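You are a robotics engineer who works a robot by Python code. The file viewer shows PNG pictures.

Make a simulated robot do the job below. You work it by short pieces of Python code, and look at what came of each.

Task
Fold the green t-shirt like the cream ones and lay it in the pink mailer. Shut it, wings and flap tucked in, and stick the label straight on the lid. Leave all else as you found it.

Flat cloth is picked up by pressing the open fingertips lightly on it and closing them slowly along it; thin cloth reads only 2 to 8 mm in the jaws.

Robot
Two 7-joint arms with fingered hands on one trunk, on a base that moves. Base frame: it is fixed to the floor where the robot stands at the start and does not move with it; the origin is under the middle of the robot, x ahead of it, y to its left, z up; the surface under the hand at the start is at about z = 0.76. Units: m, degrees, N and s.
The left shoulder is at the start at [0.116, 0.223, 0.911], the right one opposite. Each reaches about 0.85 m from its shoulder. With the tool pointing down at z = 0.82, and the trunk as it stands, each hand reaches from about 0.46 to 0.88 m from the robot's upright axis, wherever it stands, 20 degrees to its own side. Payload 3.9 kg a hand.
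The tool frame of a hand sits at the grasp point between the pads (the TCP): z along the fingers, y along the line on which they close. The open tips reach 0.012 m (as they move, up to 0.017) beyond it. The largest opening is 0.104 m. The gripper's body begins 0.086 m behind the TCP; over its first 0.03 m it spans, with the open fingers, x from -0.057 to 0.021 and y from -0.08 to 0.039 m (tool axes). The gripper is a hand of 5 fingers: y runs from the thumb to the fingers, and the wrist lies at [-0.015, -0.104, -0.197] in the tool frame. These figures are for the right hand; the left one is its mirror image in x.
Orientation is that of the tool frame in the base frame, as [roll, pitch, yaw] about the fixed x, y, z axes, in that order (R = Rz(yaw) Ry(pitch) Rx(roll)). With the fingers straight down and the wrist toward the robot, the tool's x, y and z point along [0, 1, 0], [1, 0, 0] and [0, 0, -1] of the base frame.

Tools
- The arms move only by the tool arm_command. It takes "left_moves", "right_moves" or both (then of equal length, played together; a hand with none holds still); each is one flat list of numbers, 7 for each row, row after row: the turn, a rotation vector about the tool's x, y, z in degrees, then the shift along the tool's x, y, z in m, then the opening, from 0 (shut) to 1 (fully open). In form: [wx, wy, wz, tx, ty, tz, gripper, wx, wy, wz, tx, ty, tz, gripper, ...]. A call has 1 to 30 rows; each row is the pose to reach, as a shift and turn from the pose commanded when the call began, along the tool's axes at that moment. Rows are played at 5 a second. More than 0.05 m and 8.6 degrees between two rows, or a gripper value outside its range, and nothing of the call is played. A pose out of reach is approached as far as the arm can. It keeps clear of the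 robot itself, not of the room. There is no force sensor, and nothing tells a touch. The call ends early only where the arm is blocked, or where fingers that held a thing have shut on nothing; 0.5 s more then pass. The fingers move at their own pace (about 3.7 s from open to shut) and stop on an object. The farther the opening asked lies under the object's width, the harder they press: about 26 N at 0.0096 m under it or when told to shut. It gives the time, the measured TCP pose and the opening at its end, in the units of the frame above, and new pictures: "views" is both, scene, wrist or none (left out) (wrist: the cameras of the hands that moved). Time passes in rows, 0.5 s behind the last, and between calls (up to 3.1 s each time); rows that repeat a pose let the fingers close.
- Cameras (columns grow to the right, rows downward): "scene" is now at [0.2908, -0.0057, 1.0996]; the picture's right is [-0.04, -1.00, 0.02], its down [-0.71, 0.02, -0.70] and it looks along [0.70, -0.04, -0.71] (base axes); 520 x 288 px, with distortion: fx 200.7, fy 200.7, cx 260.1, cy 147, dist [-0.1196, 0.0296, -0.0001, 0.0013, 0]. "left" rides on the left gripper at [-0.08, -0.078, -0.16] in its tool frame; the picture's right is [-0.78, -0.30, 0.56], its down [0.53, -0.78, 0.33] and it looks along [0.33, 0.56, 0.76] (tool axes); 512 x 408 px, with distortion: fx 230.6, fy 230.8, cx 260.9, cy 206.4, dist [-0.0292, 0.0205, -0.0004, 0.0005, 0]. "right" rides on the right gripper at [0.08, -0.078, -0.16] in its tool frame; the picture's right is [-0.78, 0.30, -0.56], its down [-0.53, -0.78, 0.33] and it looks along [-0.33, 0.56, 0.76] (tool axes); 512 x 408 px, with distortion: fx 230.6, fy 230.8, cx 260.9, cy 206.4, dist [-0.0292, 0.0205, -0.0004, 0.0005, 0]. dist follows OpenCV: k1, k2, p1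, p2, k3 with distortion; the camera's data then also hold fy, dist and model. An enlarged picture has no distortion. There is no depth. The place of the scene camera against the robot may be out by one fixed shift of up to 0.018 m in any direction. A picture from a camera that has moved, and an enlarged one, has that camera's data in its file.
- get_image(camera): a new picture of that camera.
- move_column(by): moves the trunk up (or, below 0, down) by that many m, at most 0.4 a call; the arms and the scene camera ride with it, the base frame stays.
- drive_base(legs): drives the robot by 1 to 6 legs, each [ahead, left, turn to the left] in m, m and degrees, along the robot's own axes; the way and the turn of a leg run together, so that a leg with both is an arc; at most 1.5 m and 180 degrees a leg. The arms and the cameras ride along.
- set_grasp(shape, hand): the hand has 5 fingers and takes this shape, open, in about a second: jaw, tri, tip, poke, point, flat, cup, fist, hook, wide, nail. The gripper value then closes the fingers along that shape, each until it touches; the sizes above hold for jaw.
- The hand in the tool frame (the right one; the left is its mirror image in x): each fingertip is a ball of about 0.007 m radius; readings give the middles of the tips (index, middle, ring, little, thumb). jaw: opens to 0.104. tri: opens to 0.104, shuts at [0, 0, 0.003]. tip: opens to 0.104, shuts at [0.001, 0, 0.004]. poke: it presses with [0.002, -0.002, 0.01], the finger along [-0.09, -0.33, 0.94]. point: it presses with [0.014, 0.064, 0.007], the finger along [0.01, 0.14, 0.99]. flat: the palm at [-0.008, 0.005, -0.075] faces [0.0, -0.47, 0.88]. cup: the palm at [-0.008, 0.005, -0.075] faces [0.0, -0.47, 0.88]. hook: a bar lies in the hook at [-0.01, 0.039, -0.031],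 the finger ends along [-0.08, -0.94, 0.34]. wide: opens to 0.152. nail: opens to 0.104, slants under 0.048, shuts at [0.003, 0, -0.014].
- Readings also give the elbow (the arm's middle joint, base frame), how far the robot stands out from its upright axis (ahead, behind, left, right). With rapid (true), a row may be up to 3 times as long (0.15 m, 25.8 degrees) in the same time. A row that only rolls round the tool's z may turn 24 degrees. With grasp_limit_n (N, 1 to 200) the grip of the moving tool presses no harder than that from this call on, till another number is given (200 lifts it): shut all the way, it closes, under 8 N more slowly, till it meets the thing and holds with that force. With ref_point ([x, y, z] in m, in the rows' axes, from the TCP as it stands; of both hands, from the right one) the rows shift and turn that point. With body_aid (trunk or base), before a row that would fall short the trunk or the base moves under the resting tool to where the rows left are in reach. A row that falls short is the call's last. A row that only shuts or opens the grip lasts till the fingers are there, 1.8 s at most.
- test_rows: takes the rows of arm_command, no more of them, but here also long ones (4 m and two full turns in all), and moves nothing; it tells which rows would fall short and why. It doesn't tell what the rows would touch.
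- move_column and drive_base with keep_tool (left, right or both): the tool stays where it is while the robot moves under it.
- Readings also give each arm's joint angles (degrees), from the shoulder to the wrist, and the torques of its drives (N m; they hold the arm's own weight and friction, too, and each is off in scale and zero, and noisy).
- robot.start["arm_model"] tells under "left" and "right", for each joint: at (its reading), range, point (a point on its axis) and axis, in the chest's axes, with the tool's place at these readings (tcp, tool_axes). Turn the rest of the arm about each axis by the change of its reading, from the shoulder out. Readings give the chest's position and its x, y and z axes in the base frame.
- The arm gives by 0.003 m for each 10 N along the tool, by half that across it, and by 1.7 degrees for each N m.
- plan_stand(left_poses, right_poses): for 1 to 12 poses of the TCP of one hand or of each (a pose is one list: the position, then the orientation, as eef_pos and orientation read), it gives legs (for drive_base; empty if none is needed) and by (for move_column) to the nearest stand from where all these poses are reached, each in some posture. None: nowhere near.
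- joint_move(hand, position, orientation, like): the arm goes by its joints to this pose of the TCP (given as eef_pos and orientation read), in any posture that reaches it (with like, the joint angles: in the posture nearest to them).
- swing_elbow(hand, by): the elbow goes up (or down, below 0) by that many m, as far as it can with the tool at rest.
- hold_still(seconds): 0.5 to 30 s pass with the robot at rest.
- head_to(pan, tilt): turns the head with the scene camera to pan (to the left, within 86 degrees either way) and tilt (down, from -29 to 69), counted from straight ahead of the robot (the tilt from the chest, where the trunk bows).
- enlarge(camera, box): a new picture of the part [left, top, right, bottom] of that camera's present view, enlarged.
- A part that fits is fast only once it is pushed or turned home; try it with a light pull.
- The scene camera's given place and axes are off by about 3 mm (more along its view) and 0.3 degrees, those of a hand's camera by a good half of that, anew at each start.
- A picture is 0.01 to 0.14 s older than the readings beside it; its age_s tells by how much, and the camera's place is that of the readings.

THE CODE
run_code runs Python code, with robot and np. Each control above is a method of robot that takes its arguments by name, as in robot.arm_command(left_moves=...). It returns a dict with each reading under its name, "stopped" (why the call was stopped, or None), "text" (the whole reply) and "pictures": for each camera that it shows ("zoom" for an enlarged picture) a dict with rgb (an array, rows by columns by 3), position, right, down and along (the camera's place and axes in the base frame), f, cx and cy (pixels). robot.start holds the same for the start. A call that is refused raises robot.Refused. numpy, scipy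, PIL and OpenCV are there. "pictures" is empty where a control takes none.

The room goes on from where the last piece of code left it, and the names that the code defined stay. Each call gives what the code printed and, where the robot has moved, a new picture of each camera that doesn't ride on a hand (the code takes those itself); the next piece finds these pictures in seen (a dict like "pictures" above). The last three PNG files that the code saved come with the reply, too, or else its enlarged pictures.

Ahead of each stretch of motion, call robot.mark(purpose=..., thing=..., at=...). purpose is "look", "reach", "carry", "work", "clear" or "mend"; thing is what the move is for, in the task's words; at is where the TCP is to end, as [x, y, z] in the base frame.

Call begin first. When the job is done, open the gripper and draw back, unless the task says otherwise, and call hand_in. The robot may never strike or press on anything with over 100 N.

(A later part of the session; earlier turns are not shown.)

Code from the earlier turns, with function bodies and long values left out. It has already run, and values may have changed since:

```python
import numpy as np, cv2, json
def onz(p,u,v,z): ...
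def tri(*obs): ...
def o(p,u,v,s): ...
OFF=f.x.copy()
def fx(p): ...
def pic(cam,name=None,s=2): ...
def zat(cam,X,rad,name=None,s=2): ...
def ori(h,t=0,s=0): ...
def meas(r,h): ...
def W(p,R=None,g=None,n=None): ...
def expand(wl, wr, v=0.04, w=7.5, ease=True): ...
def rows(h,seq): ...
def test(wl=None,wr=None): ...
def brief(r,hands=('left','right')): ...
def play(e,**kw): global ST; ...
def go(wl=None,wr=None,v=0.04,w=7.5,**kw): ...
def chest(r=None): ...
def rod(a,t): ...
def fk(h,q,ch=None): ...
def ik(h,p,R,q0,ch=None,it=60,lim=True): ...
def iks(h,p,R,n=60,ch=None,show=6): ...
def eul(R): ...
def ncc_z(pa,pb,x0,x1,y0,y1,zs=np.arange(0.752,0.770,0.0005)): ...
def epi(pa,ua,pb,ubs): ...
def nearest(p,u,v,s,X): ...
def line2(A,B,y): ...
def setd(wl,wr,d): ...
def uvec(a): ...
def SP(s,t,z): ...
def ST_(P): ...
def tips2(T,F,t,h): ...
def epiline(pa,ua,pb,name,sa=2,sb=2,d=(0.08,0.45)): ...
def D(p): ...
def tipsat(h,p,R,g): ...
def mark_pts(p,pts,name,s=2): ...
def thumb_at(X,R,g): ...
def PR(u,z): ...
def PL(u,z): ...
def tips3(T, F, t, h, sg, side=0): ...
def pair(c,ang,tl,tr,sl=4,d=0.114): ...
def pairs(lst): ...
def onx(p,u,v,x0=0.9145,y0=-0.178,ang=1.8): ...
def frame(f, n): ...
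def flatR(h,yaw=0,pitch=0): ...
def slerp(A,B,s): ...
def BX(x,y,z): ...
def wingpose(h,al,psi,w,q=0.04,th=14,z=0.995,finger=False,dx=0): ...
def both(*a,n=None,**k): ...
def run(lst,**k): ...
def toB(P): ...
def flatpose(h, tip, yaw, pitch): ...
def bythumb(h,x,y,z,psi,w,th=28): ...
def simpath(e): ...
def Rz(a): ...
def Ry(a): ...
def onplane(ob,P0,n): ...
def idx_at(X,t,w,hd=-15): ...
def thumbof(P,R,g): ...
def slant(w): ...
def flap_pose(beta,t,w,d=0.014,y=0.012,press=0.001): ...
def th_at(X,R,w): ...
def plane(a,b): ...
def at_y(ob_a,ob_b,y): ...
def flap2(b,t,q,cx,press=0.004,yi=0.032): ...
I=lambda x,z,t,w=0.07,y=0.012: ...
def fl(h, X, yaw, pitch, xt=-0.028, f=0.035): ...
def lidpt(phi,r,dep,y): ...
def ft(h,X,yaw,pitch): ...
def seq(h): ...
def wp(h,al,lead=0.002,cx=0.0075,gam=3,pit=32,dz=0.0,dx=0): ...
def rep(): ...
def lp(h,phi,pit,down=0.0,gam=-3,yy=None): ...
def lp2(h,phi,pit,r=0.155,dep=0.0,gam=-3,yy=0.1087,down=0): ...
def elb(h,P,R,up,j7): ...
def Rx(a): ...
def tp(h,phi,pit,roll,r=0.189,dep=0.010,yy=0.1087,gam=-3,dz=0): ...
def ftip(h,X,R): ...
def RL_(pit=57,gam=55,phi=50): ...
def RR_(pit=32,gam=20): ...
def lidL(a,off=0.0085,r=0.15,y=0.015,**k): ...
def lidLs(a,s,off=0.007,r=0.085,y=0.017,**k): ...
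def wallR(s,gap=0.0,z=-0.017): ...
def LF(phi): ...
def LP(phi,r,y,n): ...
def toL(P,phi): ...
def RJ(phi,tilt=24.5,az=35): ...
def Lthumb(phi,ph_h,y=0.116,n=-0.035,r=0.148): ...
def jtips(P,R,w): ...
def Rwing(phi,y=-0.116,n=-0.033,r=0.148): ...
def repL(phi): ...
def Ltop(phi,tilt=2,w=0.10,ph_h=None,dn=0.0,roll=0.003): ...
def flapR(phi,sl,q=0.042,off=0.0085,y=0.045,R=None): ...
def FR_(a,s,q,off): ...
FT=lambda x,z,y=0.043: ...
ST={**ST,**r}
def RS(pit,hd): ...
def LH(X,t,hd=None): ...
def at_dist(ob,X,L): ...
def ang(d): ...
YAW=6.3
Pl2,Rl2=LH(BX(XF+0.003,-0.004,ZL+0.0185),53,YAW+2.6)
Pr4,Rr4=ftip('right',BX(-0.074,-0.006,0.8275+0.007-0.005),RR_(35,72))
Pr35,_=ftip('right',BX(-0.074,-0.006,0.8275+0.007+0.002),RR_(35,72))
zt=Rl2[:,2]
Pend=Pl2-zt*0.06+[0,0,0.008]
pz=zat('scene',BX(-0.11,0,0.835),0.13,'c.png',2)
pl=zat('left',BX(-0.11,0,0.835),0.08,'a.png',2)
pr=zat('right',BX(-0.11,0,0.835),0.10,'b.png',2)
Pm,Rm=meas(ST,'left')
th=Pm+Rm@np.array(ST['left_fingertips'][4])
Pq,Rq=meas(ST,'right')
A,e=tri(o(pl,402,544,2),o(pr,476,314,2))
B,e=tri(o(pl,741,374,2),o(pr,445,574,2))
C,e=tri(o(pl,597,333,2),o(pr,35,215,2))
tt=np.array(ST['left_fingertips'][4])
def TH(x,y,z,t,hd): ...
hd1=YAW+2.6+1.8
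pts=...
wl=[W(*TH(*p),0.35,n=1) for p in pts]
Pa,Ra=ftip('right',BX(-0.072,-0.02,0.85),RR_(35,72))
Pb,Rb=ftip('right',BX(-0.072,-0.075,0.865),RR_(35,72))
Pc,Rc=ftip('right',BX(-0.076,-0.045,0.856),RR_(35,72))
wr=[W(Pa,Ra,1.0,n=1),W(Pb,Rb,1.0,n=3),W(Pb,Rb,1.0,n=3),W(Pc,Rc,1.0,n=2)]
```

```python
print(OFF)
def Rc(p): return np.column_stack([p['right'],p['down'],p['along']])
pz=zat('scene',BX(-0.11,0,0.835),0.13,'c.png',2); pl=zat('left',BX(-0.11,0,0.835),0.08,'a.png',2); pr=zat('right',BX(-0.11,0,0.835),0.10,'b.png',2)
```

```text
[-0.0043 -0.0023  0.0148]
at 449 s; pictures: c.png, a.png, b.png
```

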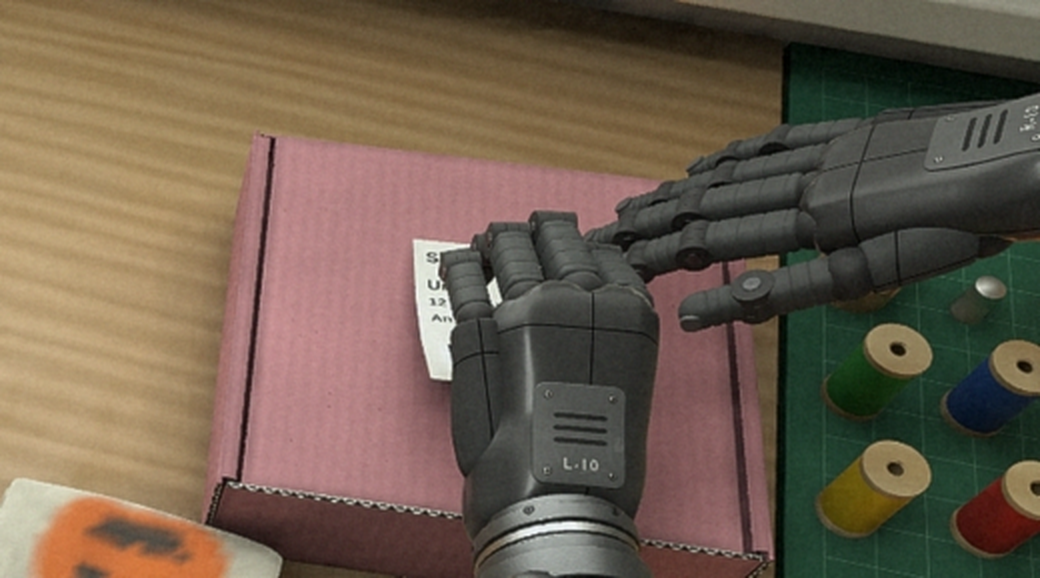

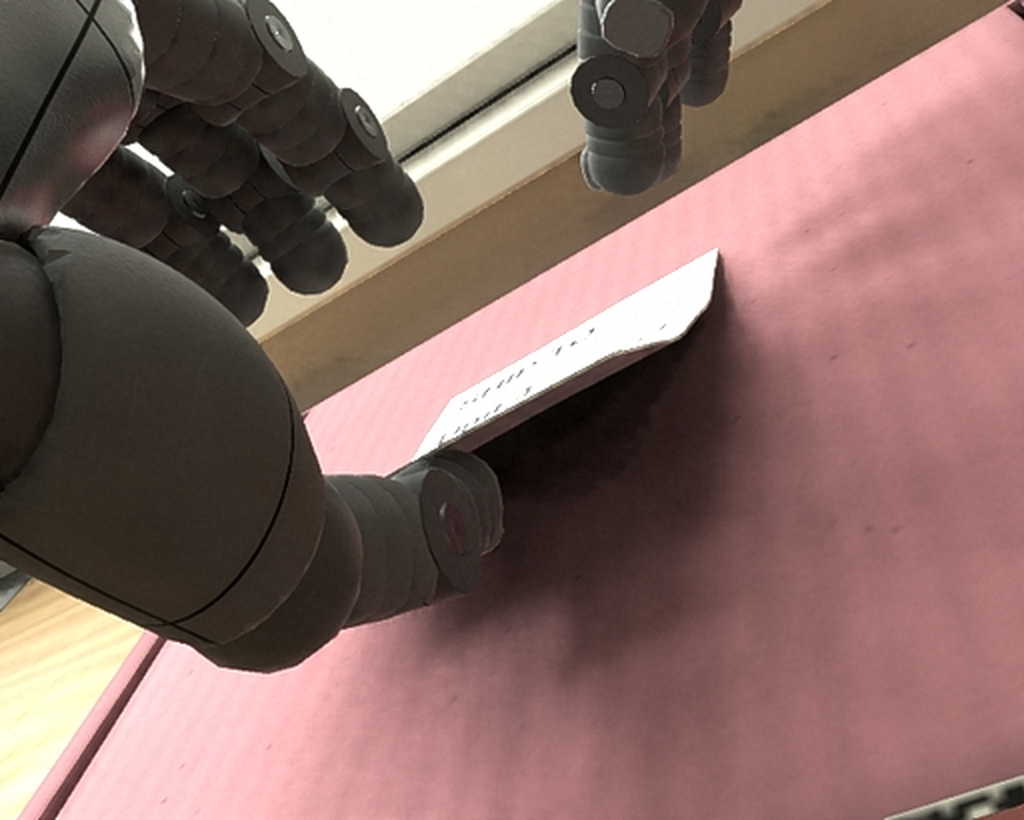

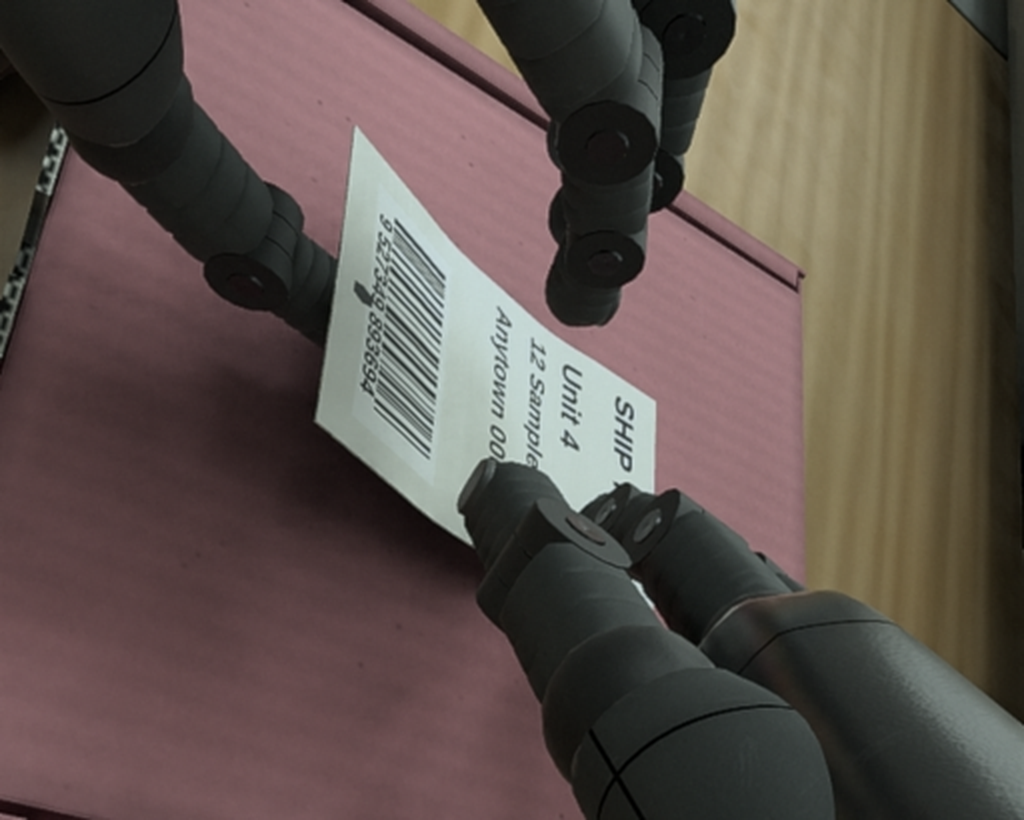

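```python
z=0.8245
A,e=tri(o(pl,450,399,2),o(pr,656,401,2)); print('far L',toB(A),e)
a=onz(*o(pl,450,399,2),A[2]); b=onz(*o(pl,718,249,2),A[2]); print('L cam label far edge',ang(a-b)-90,np.linalg.norm(a-b),toB(b))
a=onz(*o(pl,312,410,2),A[2]+0.002); b=onz(*o(pl,1010,4,2),A[2]+0.002); print('L cam lid back',ang(a-b)-90,toB(a),toB(b))
a=onz(*o(pr,656,401,2),A[2]); b=onz(*o(pr,655,490,2),A[2]); print('R cam label far edge',ang(a-b)-90)
a=onz(*o(pr,800,292,2),A[2]+0.002); b=onz(*o(pr,806,590,2),A[2]+0.002); print('R cam lid back',ang(a-b)-90)
a=onz(*o(pz,413,239,2),z); b=onz(*o(pz,470,245,2),z); print('scene label',ang(a-b)-90,toB(a))
a=onz(*o(pz,278,137,2),z+0.002); b=onz(*o(pz,655,176,2),z+0.002); print('scene lid back',ang(a-b)-90,toB(a))
N,e=tri(o(pr,357,126,2),o(pz,431,378,2)); print('near L',toB(N),e,'left edge yaw',ang(A-N))
Pm,Rm=meas(ST,'left'); print('thumb',toB(Pm+Rm@np.array(ST['left_fingertips'][4])))
```

```text
far L [-0.0565  0.0383 -0.0015] [0.0001, 0.0001]
L cam label far edge 8.263508054057866 0.07778192638171282 [-0.0536 -0.0392 -0.0015]
L cam lid back 7.34565804795858 [-0.0077  0.1067  0.0005] [-0.0036 -0.1197  0.0005]
R cam label far edge 8.482017420123427
R cam lid back 6.953218311410851
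scene label 8.350912898138901 [-0.0632  0.0362 -0.0015]
scene lid back 8.141366795084053 [-0.0068  0.1109  0.0005]
near L [-0.1696  0.0321  0.0281] [0.0024, 0.0024] left edge yaw 9.452156200666554
thumb [-0.1639 -0.0081  0.0201]
at 449 s; pictures: none, as the robot has not moved
```

```python
RP=RR_(35,72)
tq0=np.array(ST['right_joint torques'])
w1=ftip('right',BX(-0.071,-0.008,0.843),RP); w2=ftip('right',BX(-0.071,-0.006,0.832),RP); w3=ftip('right',BX(-0.071,-0.006,0.8245),RP)
robot.mark(purpose='work',thing='label',at=[float(v) for v in w3[0]])
r=go(None,[W(*w1,1.0,n=2),W(*w2,1.0,n=1),W(*w3,1.0,n=2)],w=8.4)
print(ST['right_fingertips'], np.round(np.array(ST['right_joint torques'])-tq0,2))
Pq,Rq=meas(ST,'right'); print('right tips',[[float(v) for v in toB(Pq+Rq@np.array(t))] for t in ST['right_fingertips']])
pl=zat('left',BX(-0.10,0,0.835),0.07,'a.png',2); pr=zat('right',BX(-0.11,0,0.835),0.10,'b.png',2); pl2=pic('left','c.png',2)
```

```text
right pos [ 0.7784 -0.2864  0.821 ] err mm [-1.2  0.   2.6] ang err 0.7 w 0.0959 q [75.6, 17.6, -95.1, 41.7, 118.2, -60.4, -74.1] elbow [0.493, -0.433, 1.122] tq [17.91, 0.18, 4.33, 0.31, 0.19, 0.34, 0.15]
t 450.1 stopped None chest [0.195, -0.0853, 1.2082]
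[[0.0115, 0.0955, -0.0252], [-0.0092, 0.1077, -0.0211], [-0.0317, 0.0984, -0.0232], [-0.0559, 0.075, -0.0376], [0.0406, 0.0565, -0.0468]] [-2.27 -1.37 -0.59  0.35 -0.34  0.02 -0.02]
right tips [[-0.0964, -0.0088, 0.0097], [-0.0731, -0.0041, 0.0044], [-0.0545, -0.0197, 0.0075], [-0.0383, -0.0478, 0.0245], [-0.1354, -0.0345, 0.0353]]
at 450 s; pictures: scene, a.png, b.png, c.png
```

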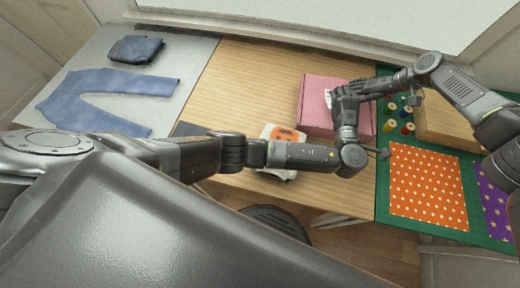

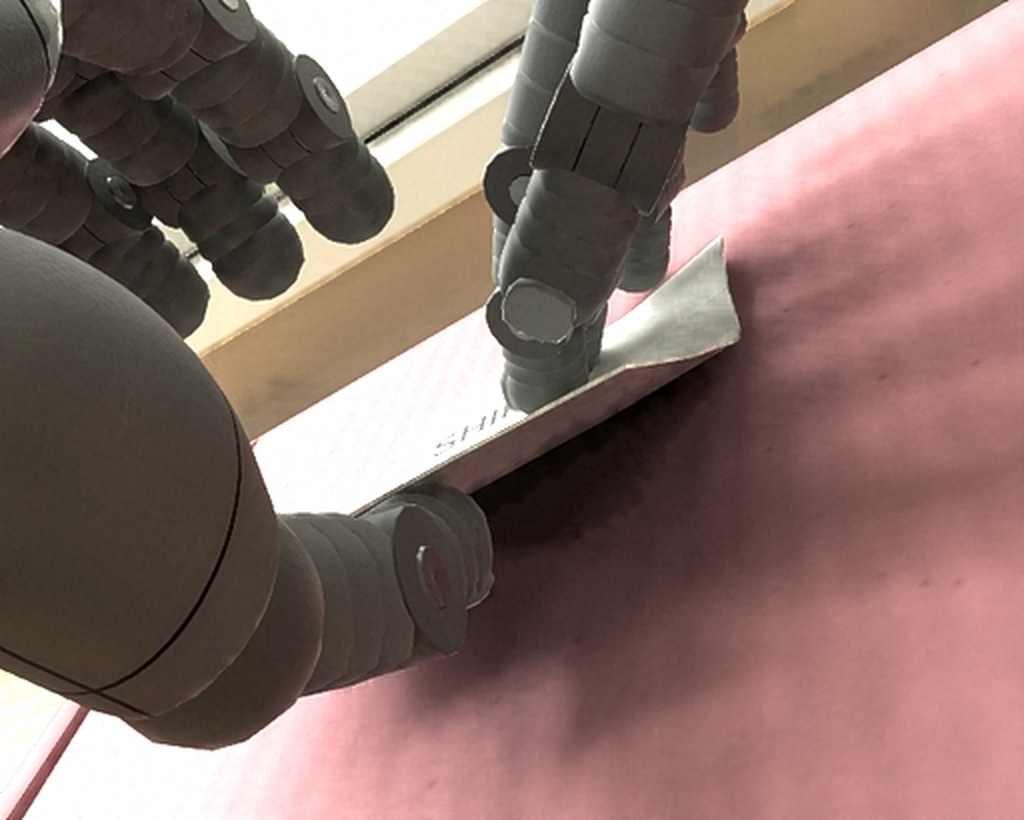

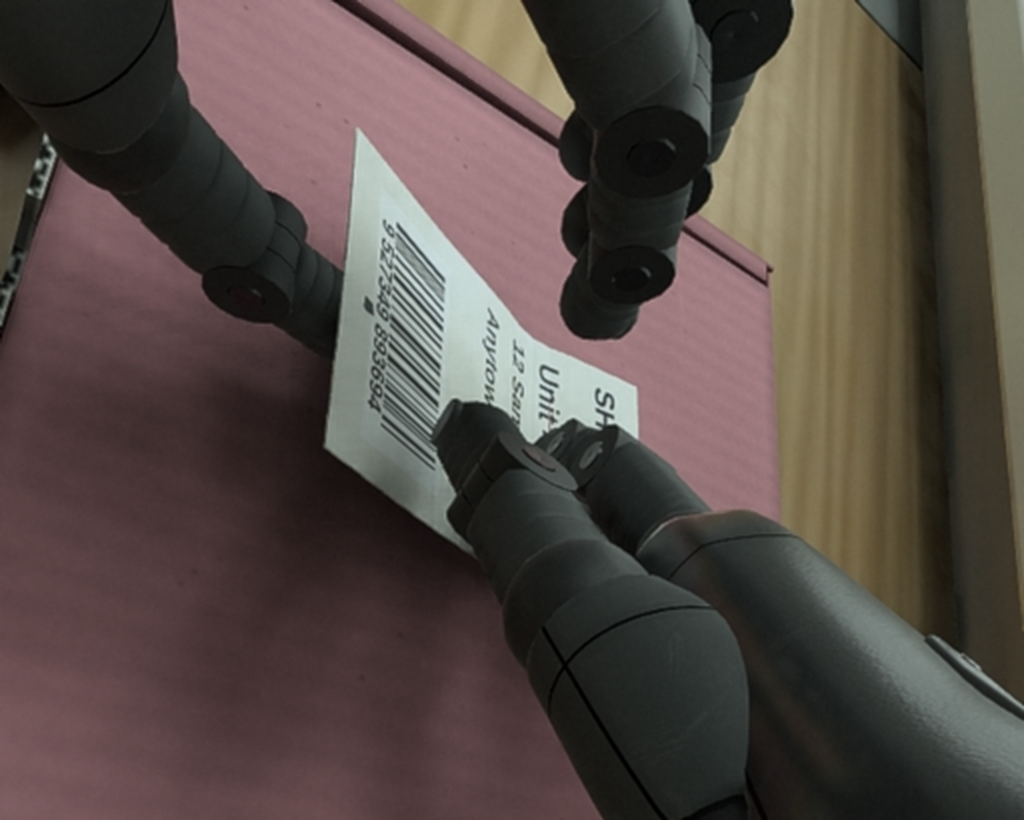

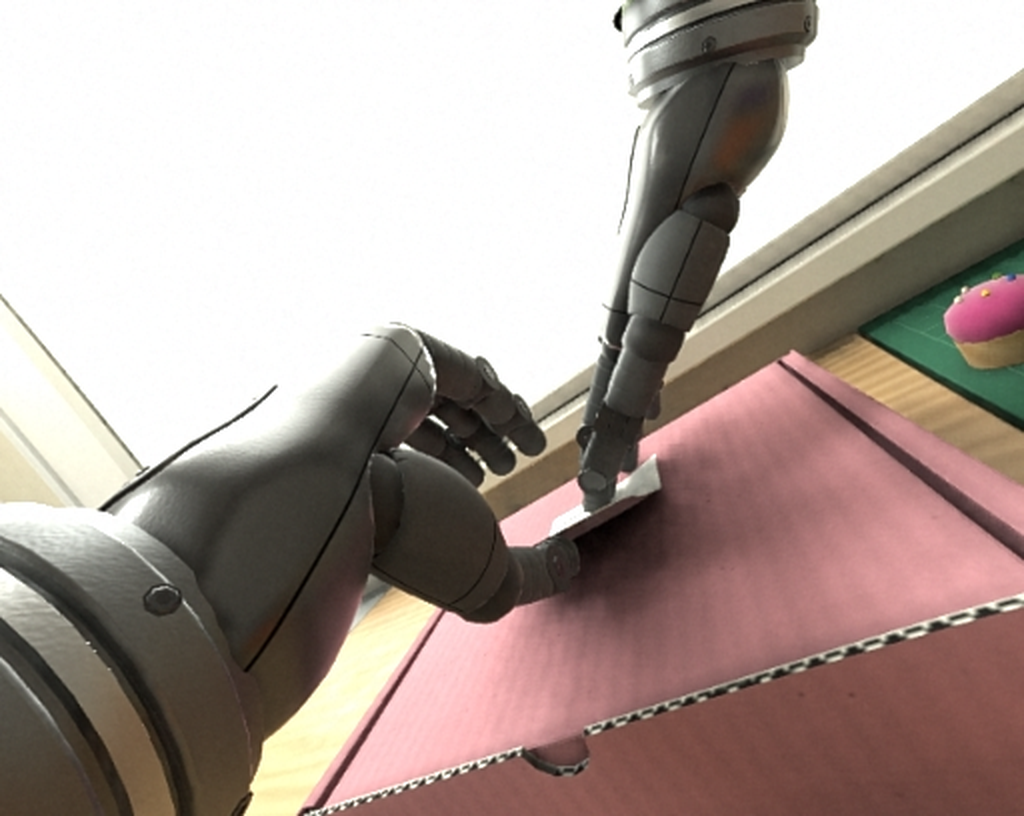

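```python
w4=ftip('right',BX(-0.071,-0.006,0.8215),RP)
wl=[W(*TH(-0.165,-0.009,0.016,50,hd1),0.35,n=1),W(*TH(-0.172,-0.010,0.012,50,hd1),0.35,n=2),W(*TH(-0.186,-0.011,0.012,50,hd1),0.35,n=3)]
wr=[W(*w4,1.0,n=1),W(*w4,1.0,n=5)]
robot.mark(purpose='clear',thing='label',at=[float(v) for v in wl[-1][0]])
r=go(wl,wr,w=8.4)
print(ST['right_fingertips'], np.round(np.array(ST['right_joint torques'])-tq0,2),ST['left_fingertips'])
pl=zat('left',BX(-0.12,0,0.835),0.07,'a.png',2); pr=zat('right',BX(-0.12,0,0.835),0.10,'b.png',2); pz=zat('scene',BX(-0.11,0,0.835),0.13,'c.png',2)
```

```text
left pos [ 0.7148 -0.1972  0.8639] err mm [-1.8  0.2  0.9] ang err 0.3 w 0.0354 q [35.1, -1.8, -77.6, 77.7, -54.0, -92.8, 91.9] elbow [0.445, 0.075, 0.939] tq [10.25, -6.02, 4.36, 5.2, -1.1, 0.1, 0.11]
right pos [ 0.7781 -0.2849  0.8202] err mm [-1.5  1.5  4.8] ang err 1.4 w 0.0959 q [75.3, 17.8, -94.6, 41.7, 118.5, -60.2, -74.7] elbow [0.492, -0.434, 1.12] tq [15.87, 1.09, 2.93, -0.82, -0.41, 0.03, 0.11]
t 452.3 stopped None chest [0.1943, -0.0851, 1.2078]
[[0.0115, 0.0955, -0.0252], [-0.0115, 0.1064, -0.02], [-0.0317, 0.0984, -0.0232], [-0.0559, 0.075, -0.0376], [0.0406, 0.0565, -0.0468]] [-4.31 -0.46 -1.99 -0.78 -0.94 -0.29 -0.06] [[-0.0062, 0.0246, 0.0038], [0.0114, 0.0266, 0.004], [0.026, 0.0265, 0.0001], [0.0428, 0.0283, -0.0114], [0.0003, -0.026, 0.0032]]
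at 452 s; pictures: scene, a.png, b.png, c.png
```

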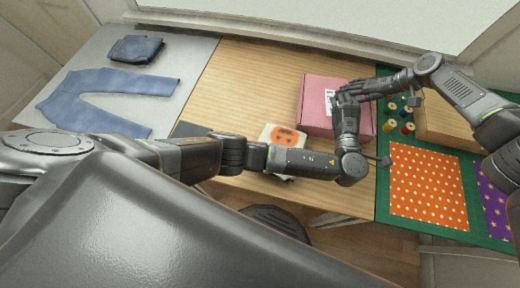

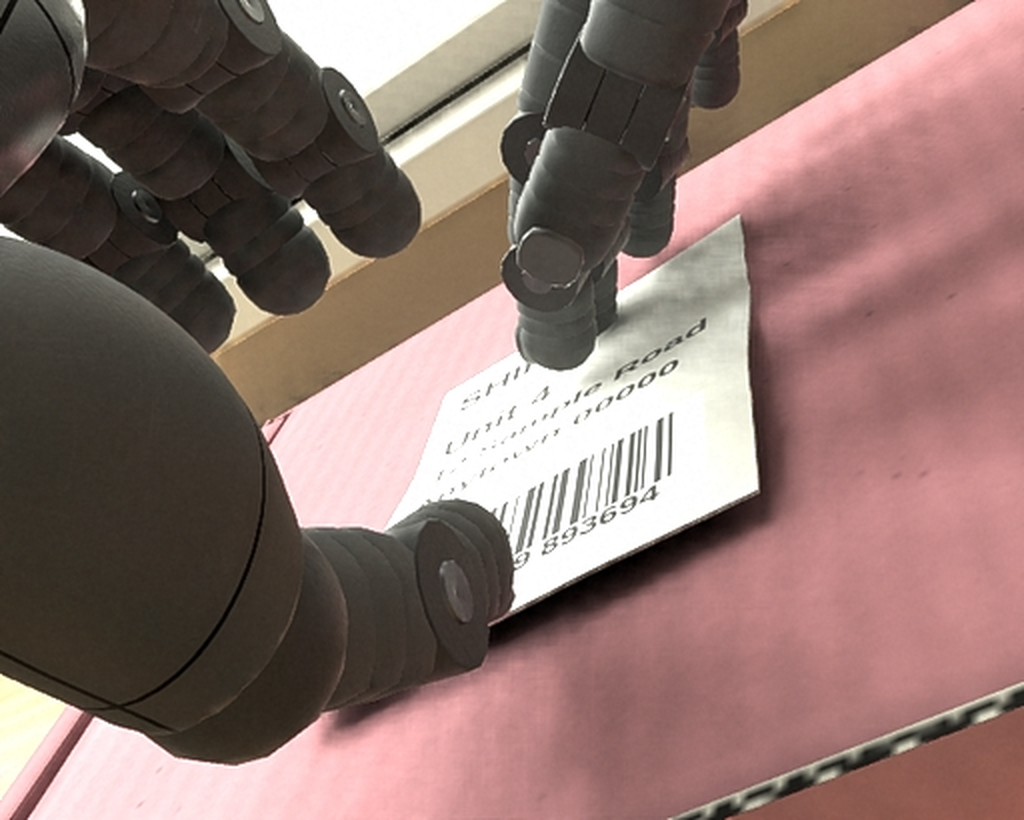

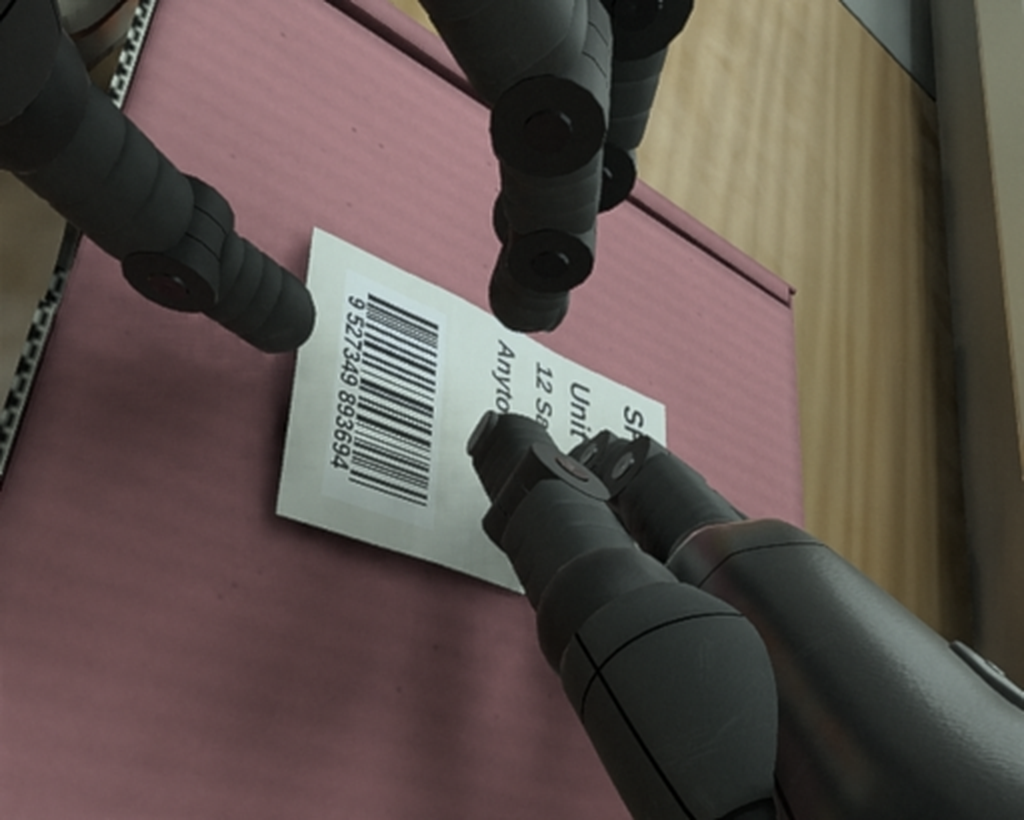

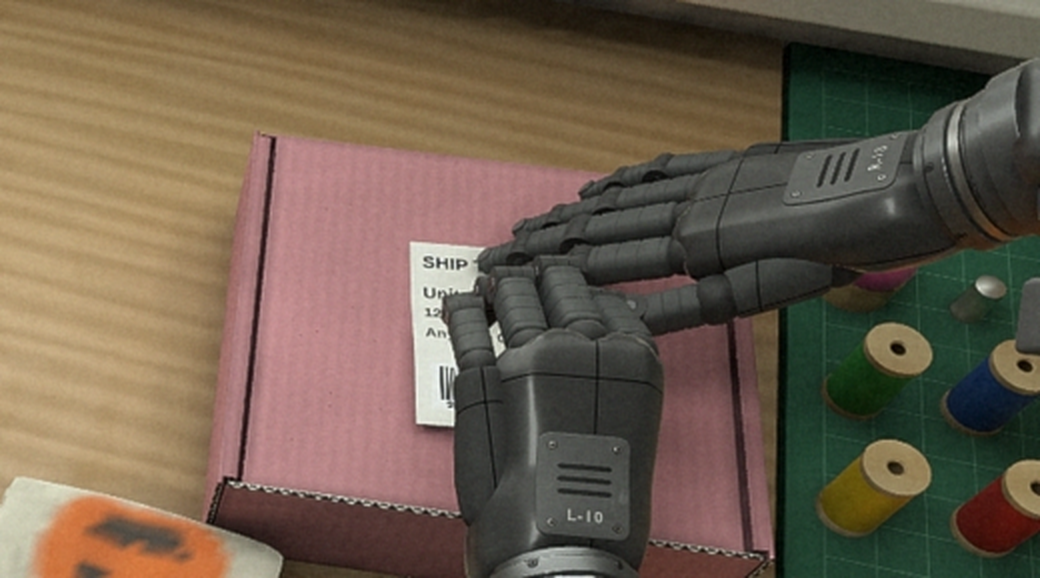

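```python
FLl,e=tri(o(pl,441,397,2),o(pr,665,406,2)); print('far L',toB(FLl),e)
NR,e=tri(o(pl,759,492,2),o(pr,277,514,2)); print('near R',toB(NR),e)
for z in (0.824,0.827,0.830):
    FRl=onz(*o(pl,740,214,2),z); print(z,'far R',toB(FRl),np.linalg.norm(FRl-FLl),'far edge',ang(FLl-FRl)-90,'right edge',ang(FRl-NR))
NL=onz(*o(pr,315,227,2),NR[2]); print('near L',toB(NL),np.linalg.norm(NL-NR),'near edge',ang(NL-NR)-90,'left edge',ang(FLl-NL))
a=onz(*o(pz,410,242,2),0.8245); b=onz(*o(pz,416,424,2),NR[2]); print('scene left edge',ang(a-b),toB(a),toB(b))
a=onz(*o(pz,274,137,2),0.8265); b=onz(*o(pz,240,478,2),0.8265); print('scene lid left',ang(a-b),toB(a),toB(b))
a=onz(*o(pr,790,303,2),0.8265); b=onz(*o(pr,325,0,2),0.8265); print('R lid left',ang(a-b),toB(a),toB(b))
a=onz(*o(pl,292,410,2),0.8265); b=onz(*o(pl,975,2,2),0.8265); print('L lid back',ang(a-b)-90)
```

```text
far L [-0.0576  0.0415 -0.0026] [0.0009, 0.0009]
near R [-0.1701 -0.0452  0.0003] [0.0001, 0.0001]
0.824 far R [-0.0484 -0.0357 -0.002 ] 0.07765321878511545 far edge 13.059703526611017 right edge 10.800063513184535
0.827 far R [-0.0588 -0.0381  0.001 ] 0.07961189148230331 far edge 5.406047471259086 right edge 9.985321661843898
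0.83 far R [-0.0692 -0.0405  0.004 ] 0.08301326953959295 far edge -1.7735877207384618 right edge 9.001079335768651
near L [-0.1746  0.0324  0.0003] 0.0777767067559122 near edge 9.556408853499363 left edge 10.717972110037103
scene left edge 9.957485556669965 [-0.0661  0.0379 -0.0015] [-0.1798  0.0307  0.0003]
scene lid left 6.9923209736722205 [-0.0078  0.1133  0.0005] [-0.2248  0.1107  0.0005]
R lid left 8.55501080156938 [0.0002 0.1133 0.0005] [-0.1841  0.106   0.0005]
L lid back 7.503158070139605
at 452 s; pictures: none, as the robot has not moved
```

```python
def TH2(x,y,z,g,t=48,hd=hd1):
    R=ori(hd,t,0); tt_=np.array([0,-0.008-0.052*g,0.003]); return BX(x,y,0.826+z)-R@tt_+np.array([0.002,-0.0005,-0.0008]),R
wl=[W(*TH2(-0.176,-0.010,0.018,0.46),0.46,n=2),W(*TH2(-0.160,-0.009,0.014,0.56),0.56,n=2),W(*TH2(-0.158,-0.009,0.006,0.56),0.56,n=1),W(*TH2(-0.158,-0.004,-0.001,0.56),0.56,n=2)]
test(wl,None)
tl0=np.array(ST['left_joint torques'])
robot.mark(purpose='work',thing='label',at=[float(v) for v in wl[-1][0]])
r=go(wl,None,w=8.4)
Pm,Rm=meas(ST,'left'); print('thumb',toB(Pm+Rm@np.array(ST['left_fingertips'][4])),ST['left_fingertips'][4],np.round(np.array(ST['left_joint torques'])-tl0,2))
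pl=zat('left',BX(-0.12,0,0.835),0.07,'a.png',2); pr=zat('right',BX(-0.12,0,0.835),0.10,'b.png',2); pz=zat('scene',BX(-0.11,0,0.835),0.13,'c.png',2)
```

```text
every row is in reach
left fingertips at the last pose, as now bent (base frame): [[0.768, -0.189, 0.871], [0.766, -0.172, 0.871], [0.76, -0.157, 0.874], [0.749, -0.143, 0.884], [0.733, -0.189, 0.833]]
left pos [ 0.7466 -0.1878  0.8582] err mm [-2.8 -1.1  4.4] ang err 0.2 w 0.055 q [36.7, -0.8, -74.4, 74.9, -51.3, -87.8, 92.9] elbow [0.454, 0.08, 0.945] tq [8.62, -2.4, 4.18, 3.8, -0.23, -0.2, -0.13]
t 454.1 stopped None chest [0.1937, -0.0849, 1.2079]
thumb [-0.1561 -0.0063  0.0055] [-0.001, -0.0331, 0.0031] [-1.63  3.62 -0.18 -1.4   0.87 -0.3  -0.24]
at 454 s; pictures: scene, a.png, b.png, c.png
```

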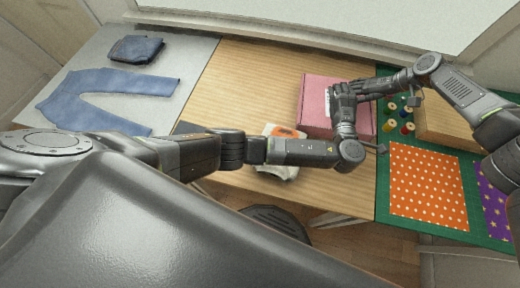

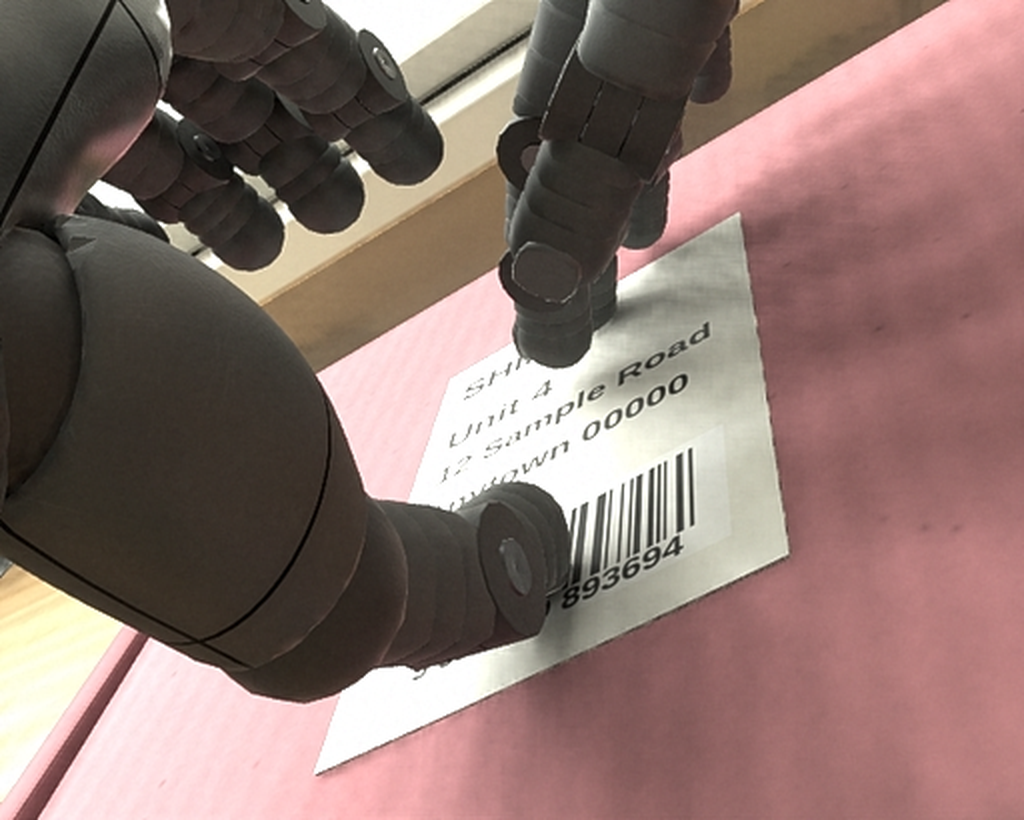

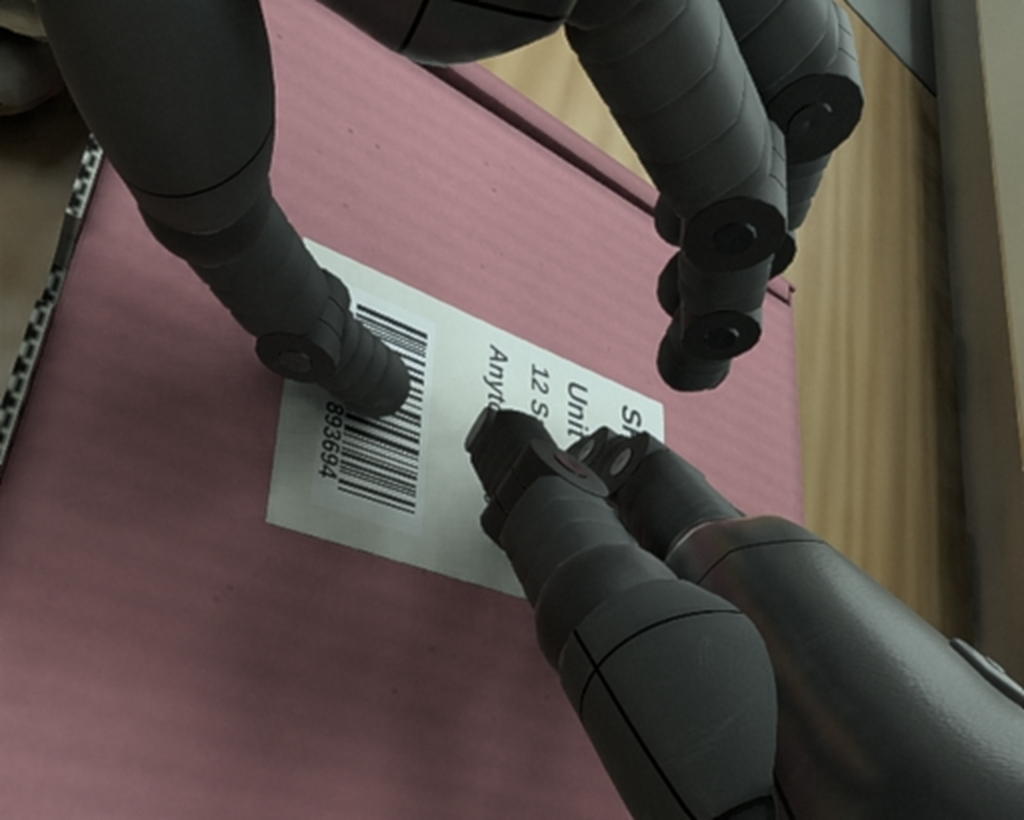

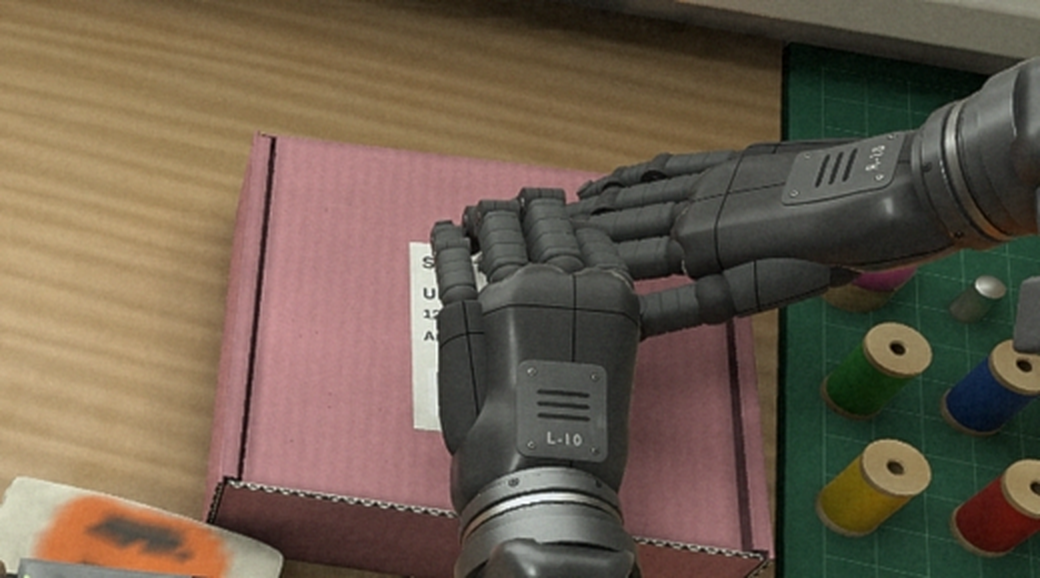

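```python
pa=zat('left',BX(-0.11,-0.035,0.825),0.04,'a.png',2); ps=zat('scene',[0.56,-0.04,0.80],0.14,'b.png',2); pf=pic('left','c.png',2)
```

```text
at 454 s; pictures: a.png, b.png, c.png
```

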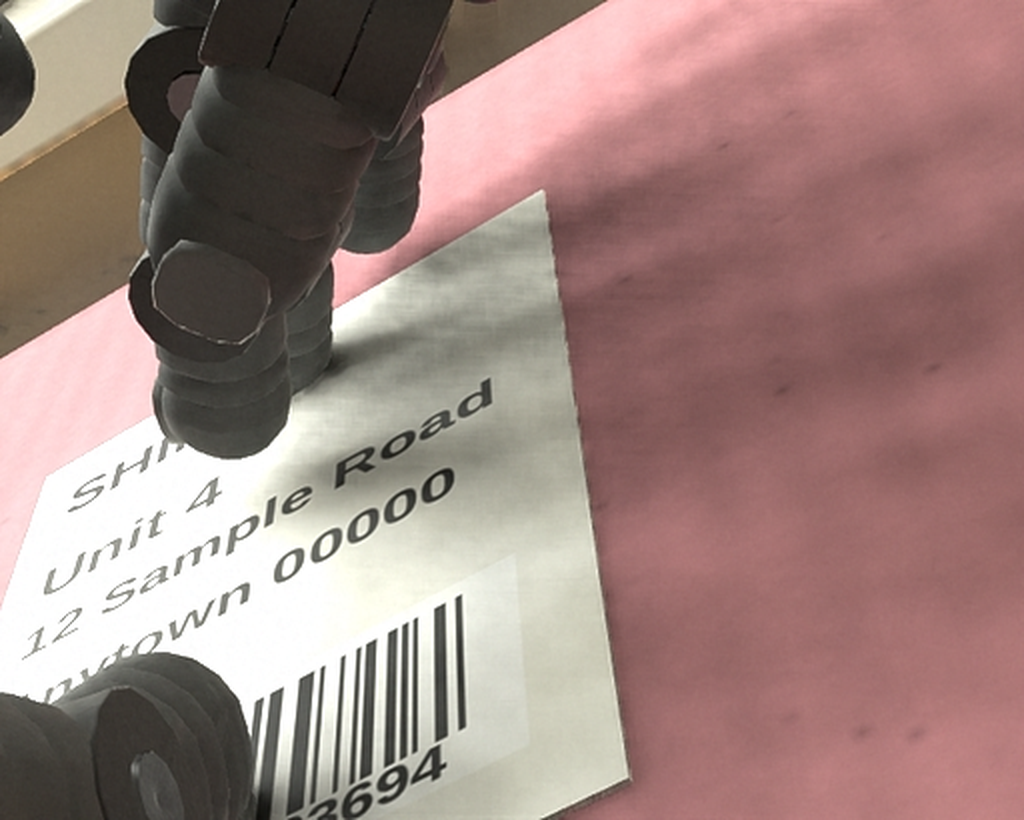

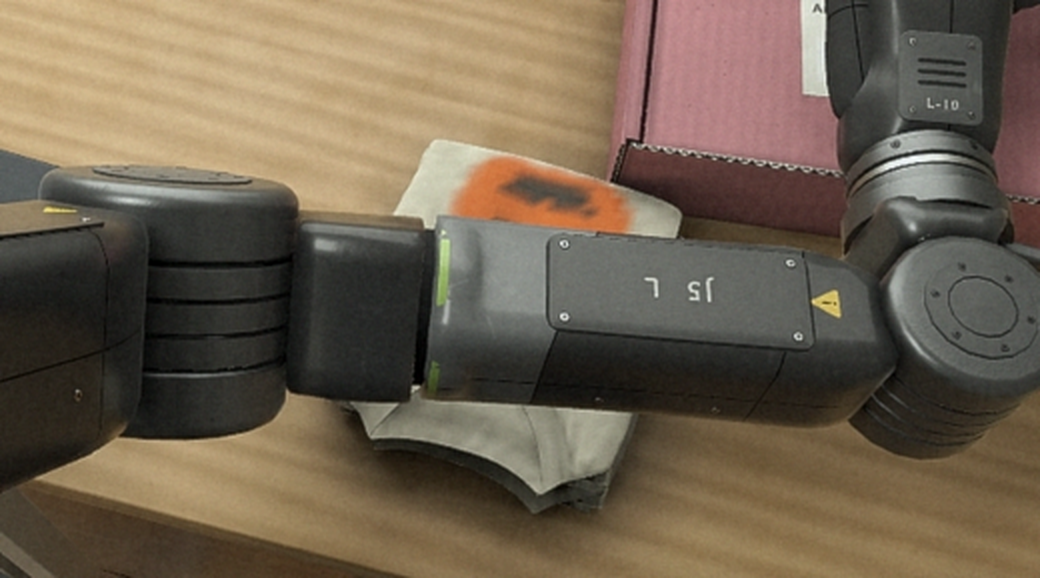

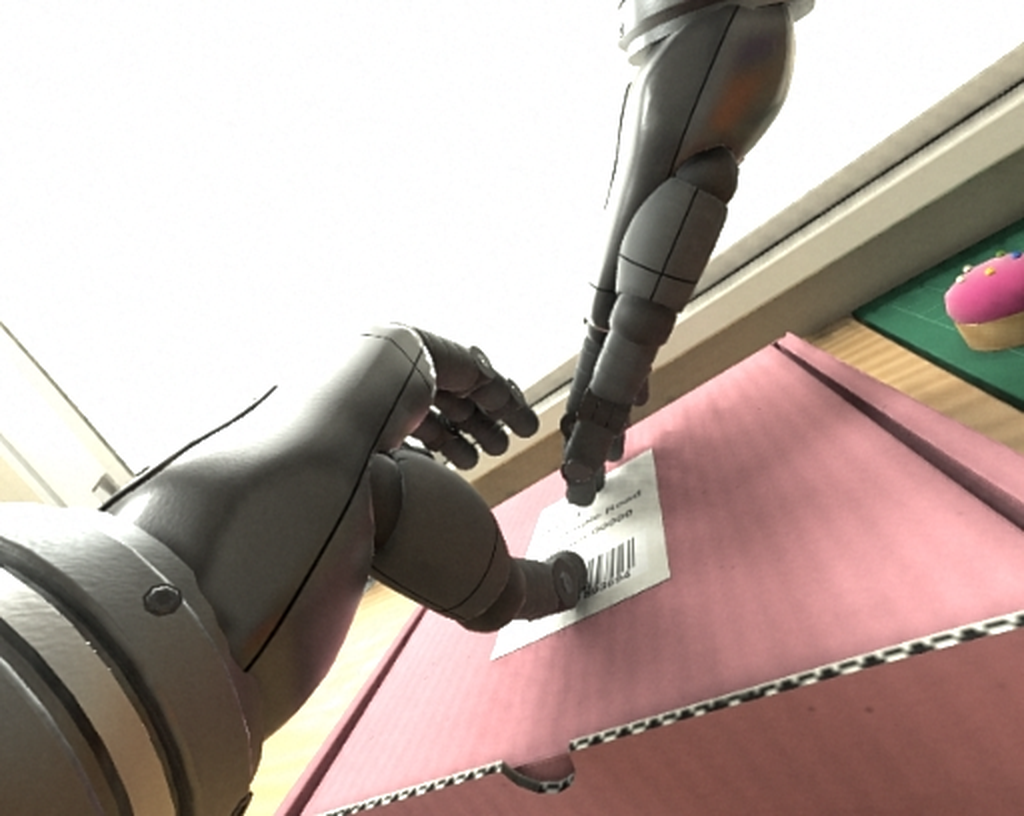

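```python
wl=[W(*TH2(-0.159,0.014,0.0005,0.56),0.56,n=2)]
robot.mark(purpose='work',thing='label',at=[float(v) for v in wl[-1][0]])
r=go(wl,None,w=8.4)
Pm,Rm=meas(ST,'left'); print('thumb',toB(Pm+Rm@np.array(ST['left_fingertips'][4])),np.round(np.array(ST['left_joint torques'])-tl0,2))
pr=zat('right',BX(-0.12,0,0.835),0.10,'b.png',2); pz=zat('scene',BX(-0.11,0,0.835),0.13,'c.png',2)
```

```text
left pos [ 0.7445 -0.17    0.8607] err mm [-1.9 -1.1  5.4] ang err 0.4 w 0.0584 q [35.7, 2.4, -74.0, 79.3, -51.5, -88.2, 92.0] elbow [0.453, 0.098, 0.941] tq [6.68, -1.36, 3.75, 3.23, 0.27, -0.58, -0.34]
t 455.1 stopped None chest [0.194, -0.0848, 1.2079]
thumb [-0.1579  0.0118  0.0067] [-3.57  4.66 -0.61 -1.97  1.37 -0.68 -0.45]
at 455 s; pictures: scene, b.png, c.png
```

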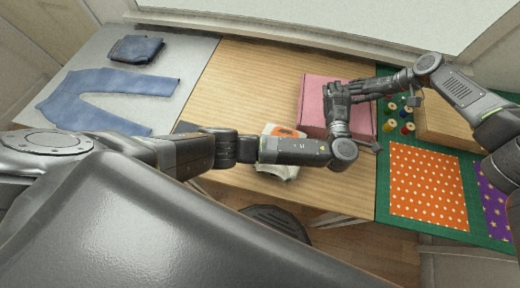

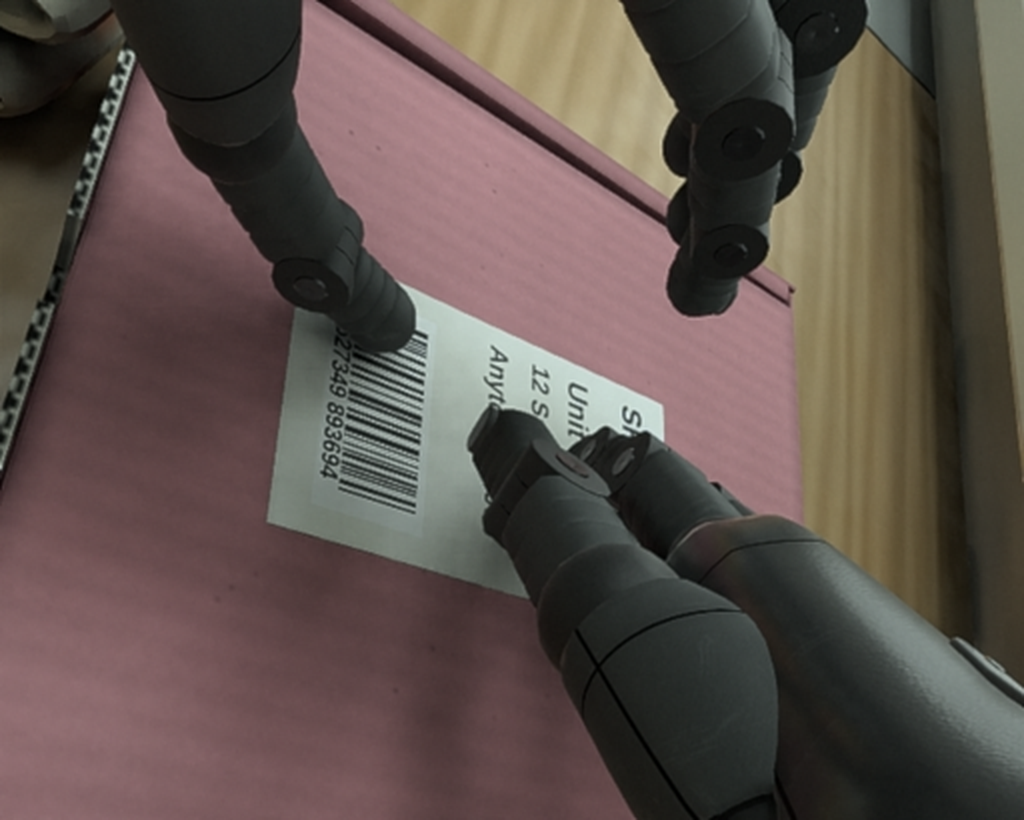

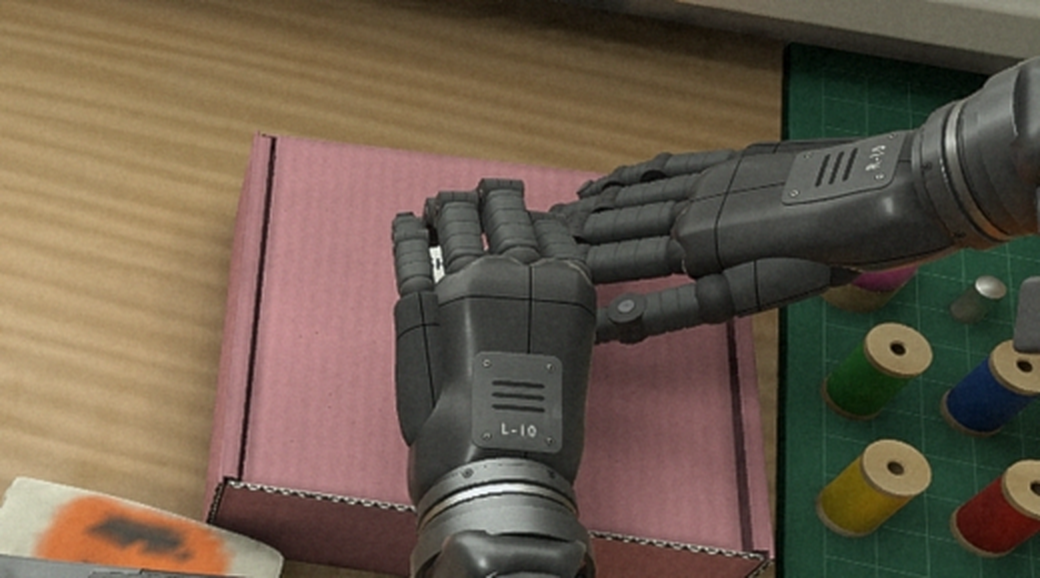

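```python
br=TH2(-0.159,0.078,0.003,0.56)
robot.mark(purpose='work',thing='label',at=[float(v) for v in br[0]])
zc=0.8248
def RT(x,y,z=zc): return ftip('right',BX(x+0.002,y-0.002,z),RP)
wl=[W(*TH2(-0.159,0.034,0.003,0.56),0.56,n=1),W(*br,0.56,n=2),W(*br,0.56,n=14)]
wr=[W(*w4,1.0,n=3),W(*RT(-0.068,0.029),1.0,n=2),W(*RT(-0.162,0.022),1.0,n=4),W(*RT(-0.160,-0.033),1.0,n=3),W(*RT(-0.065,-0.026),1.0,n=4),W(*RT(-0.067,0.001),1.0,n=1)]
test(wl,wr)
robot.mark(purpose='work',thing='label',at=[float(v) for v in wr[-1][0]])
r=go(wl,wr,w=8.4)
print(np.round(np.array(ST['right_joint torques'])-tq0,2),np.round(np.array(ST['left_joint torques'])-tl0,2))
pl=zat('left',BX(-0.12,0,0.835),0.07,'a.png',2); pr=zat('right',BX(-0.12,0,0.835),0.10,'b.png',2); pz=zat('scene',BX(-0.11,0,0.835),0.13,'c.png',2)
```

```text
every row is in reach
left fingertips at the last pose, as now bent (base frame): [[0.765, -0.106, 0.883], [0.762, -0.089, 0.883], [0.756, -0.074, 0.886], [0.746, -0.06, 0.896], [0.717, -0.11, 0.831]]
right fingertips at the last pose, as now bent (base frame): [[0.791, -0.182, 0.833], [0.816, -0.178, 0.826], [0.835, -0.19, 0.831], [0.853, -0.215, 0.848], [0.757, -0.212, 0.86]]
left pos [ 0.7373 -0.1051  0.8609] err mm [-2.1  0.2  3.1] ang err 0.1 w 0.0582 q [33.1, 13.5, -73.7, 91.5, -50.7, -88.8, 91.0] elbow [0.448, 0.163, 0.938] tq [8.59, -0.83, 4.19, 4.35, -0.53, -0.02, -0.01]
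right pos [ 0.7831 -0.2801  0.821 ] err mm [-1.9  0.7  2.3] ang err 0.1 w 0.0959 q [75.6, 15.4, -95.0, 38.6, 118.1, -61.1, -74.6] elbow [0.497, -0.421, 1.121] tq [19.44, 1.59, 4.49, 0.11, 0.36, 0.23, 0.09]
t 461.2 stopped None chest [0.1947, -0.0845, 1.209]
[-0.74  0.04 -0.43  0.15 -0.17 -0.09 -0.08] [-1.66  5.19 -0.17 -0.85  0.57 -0.12 -0.12]
at 461 s; pictures: scene, a.png, b.png, c.png
```

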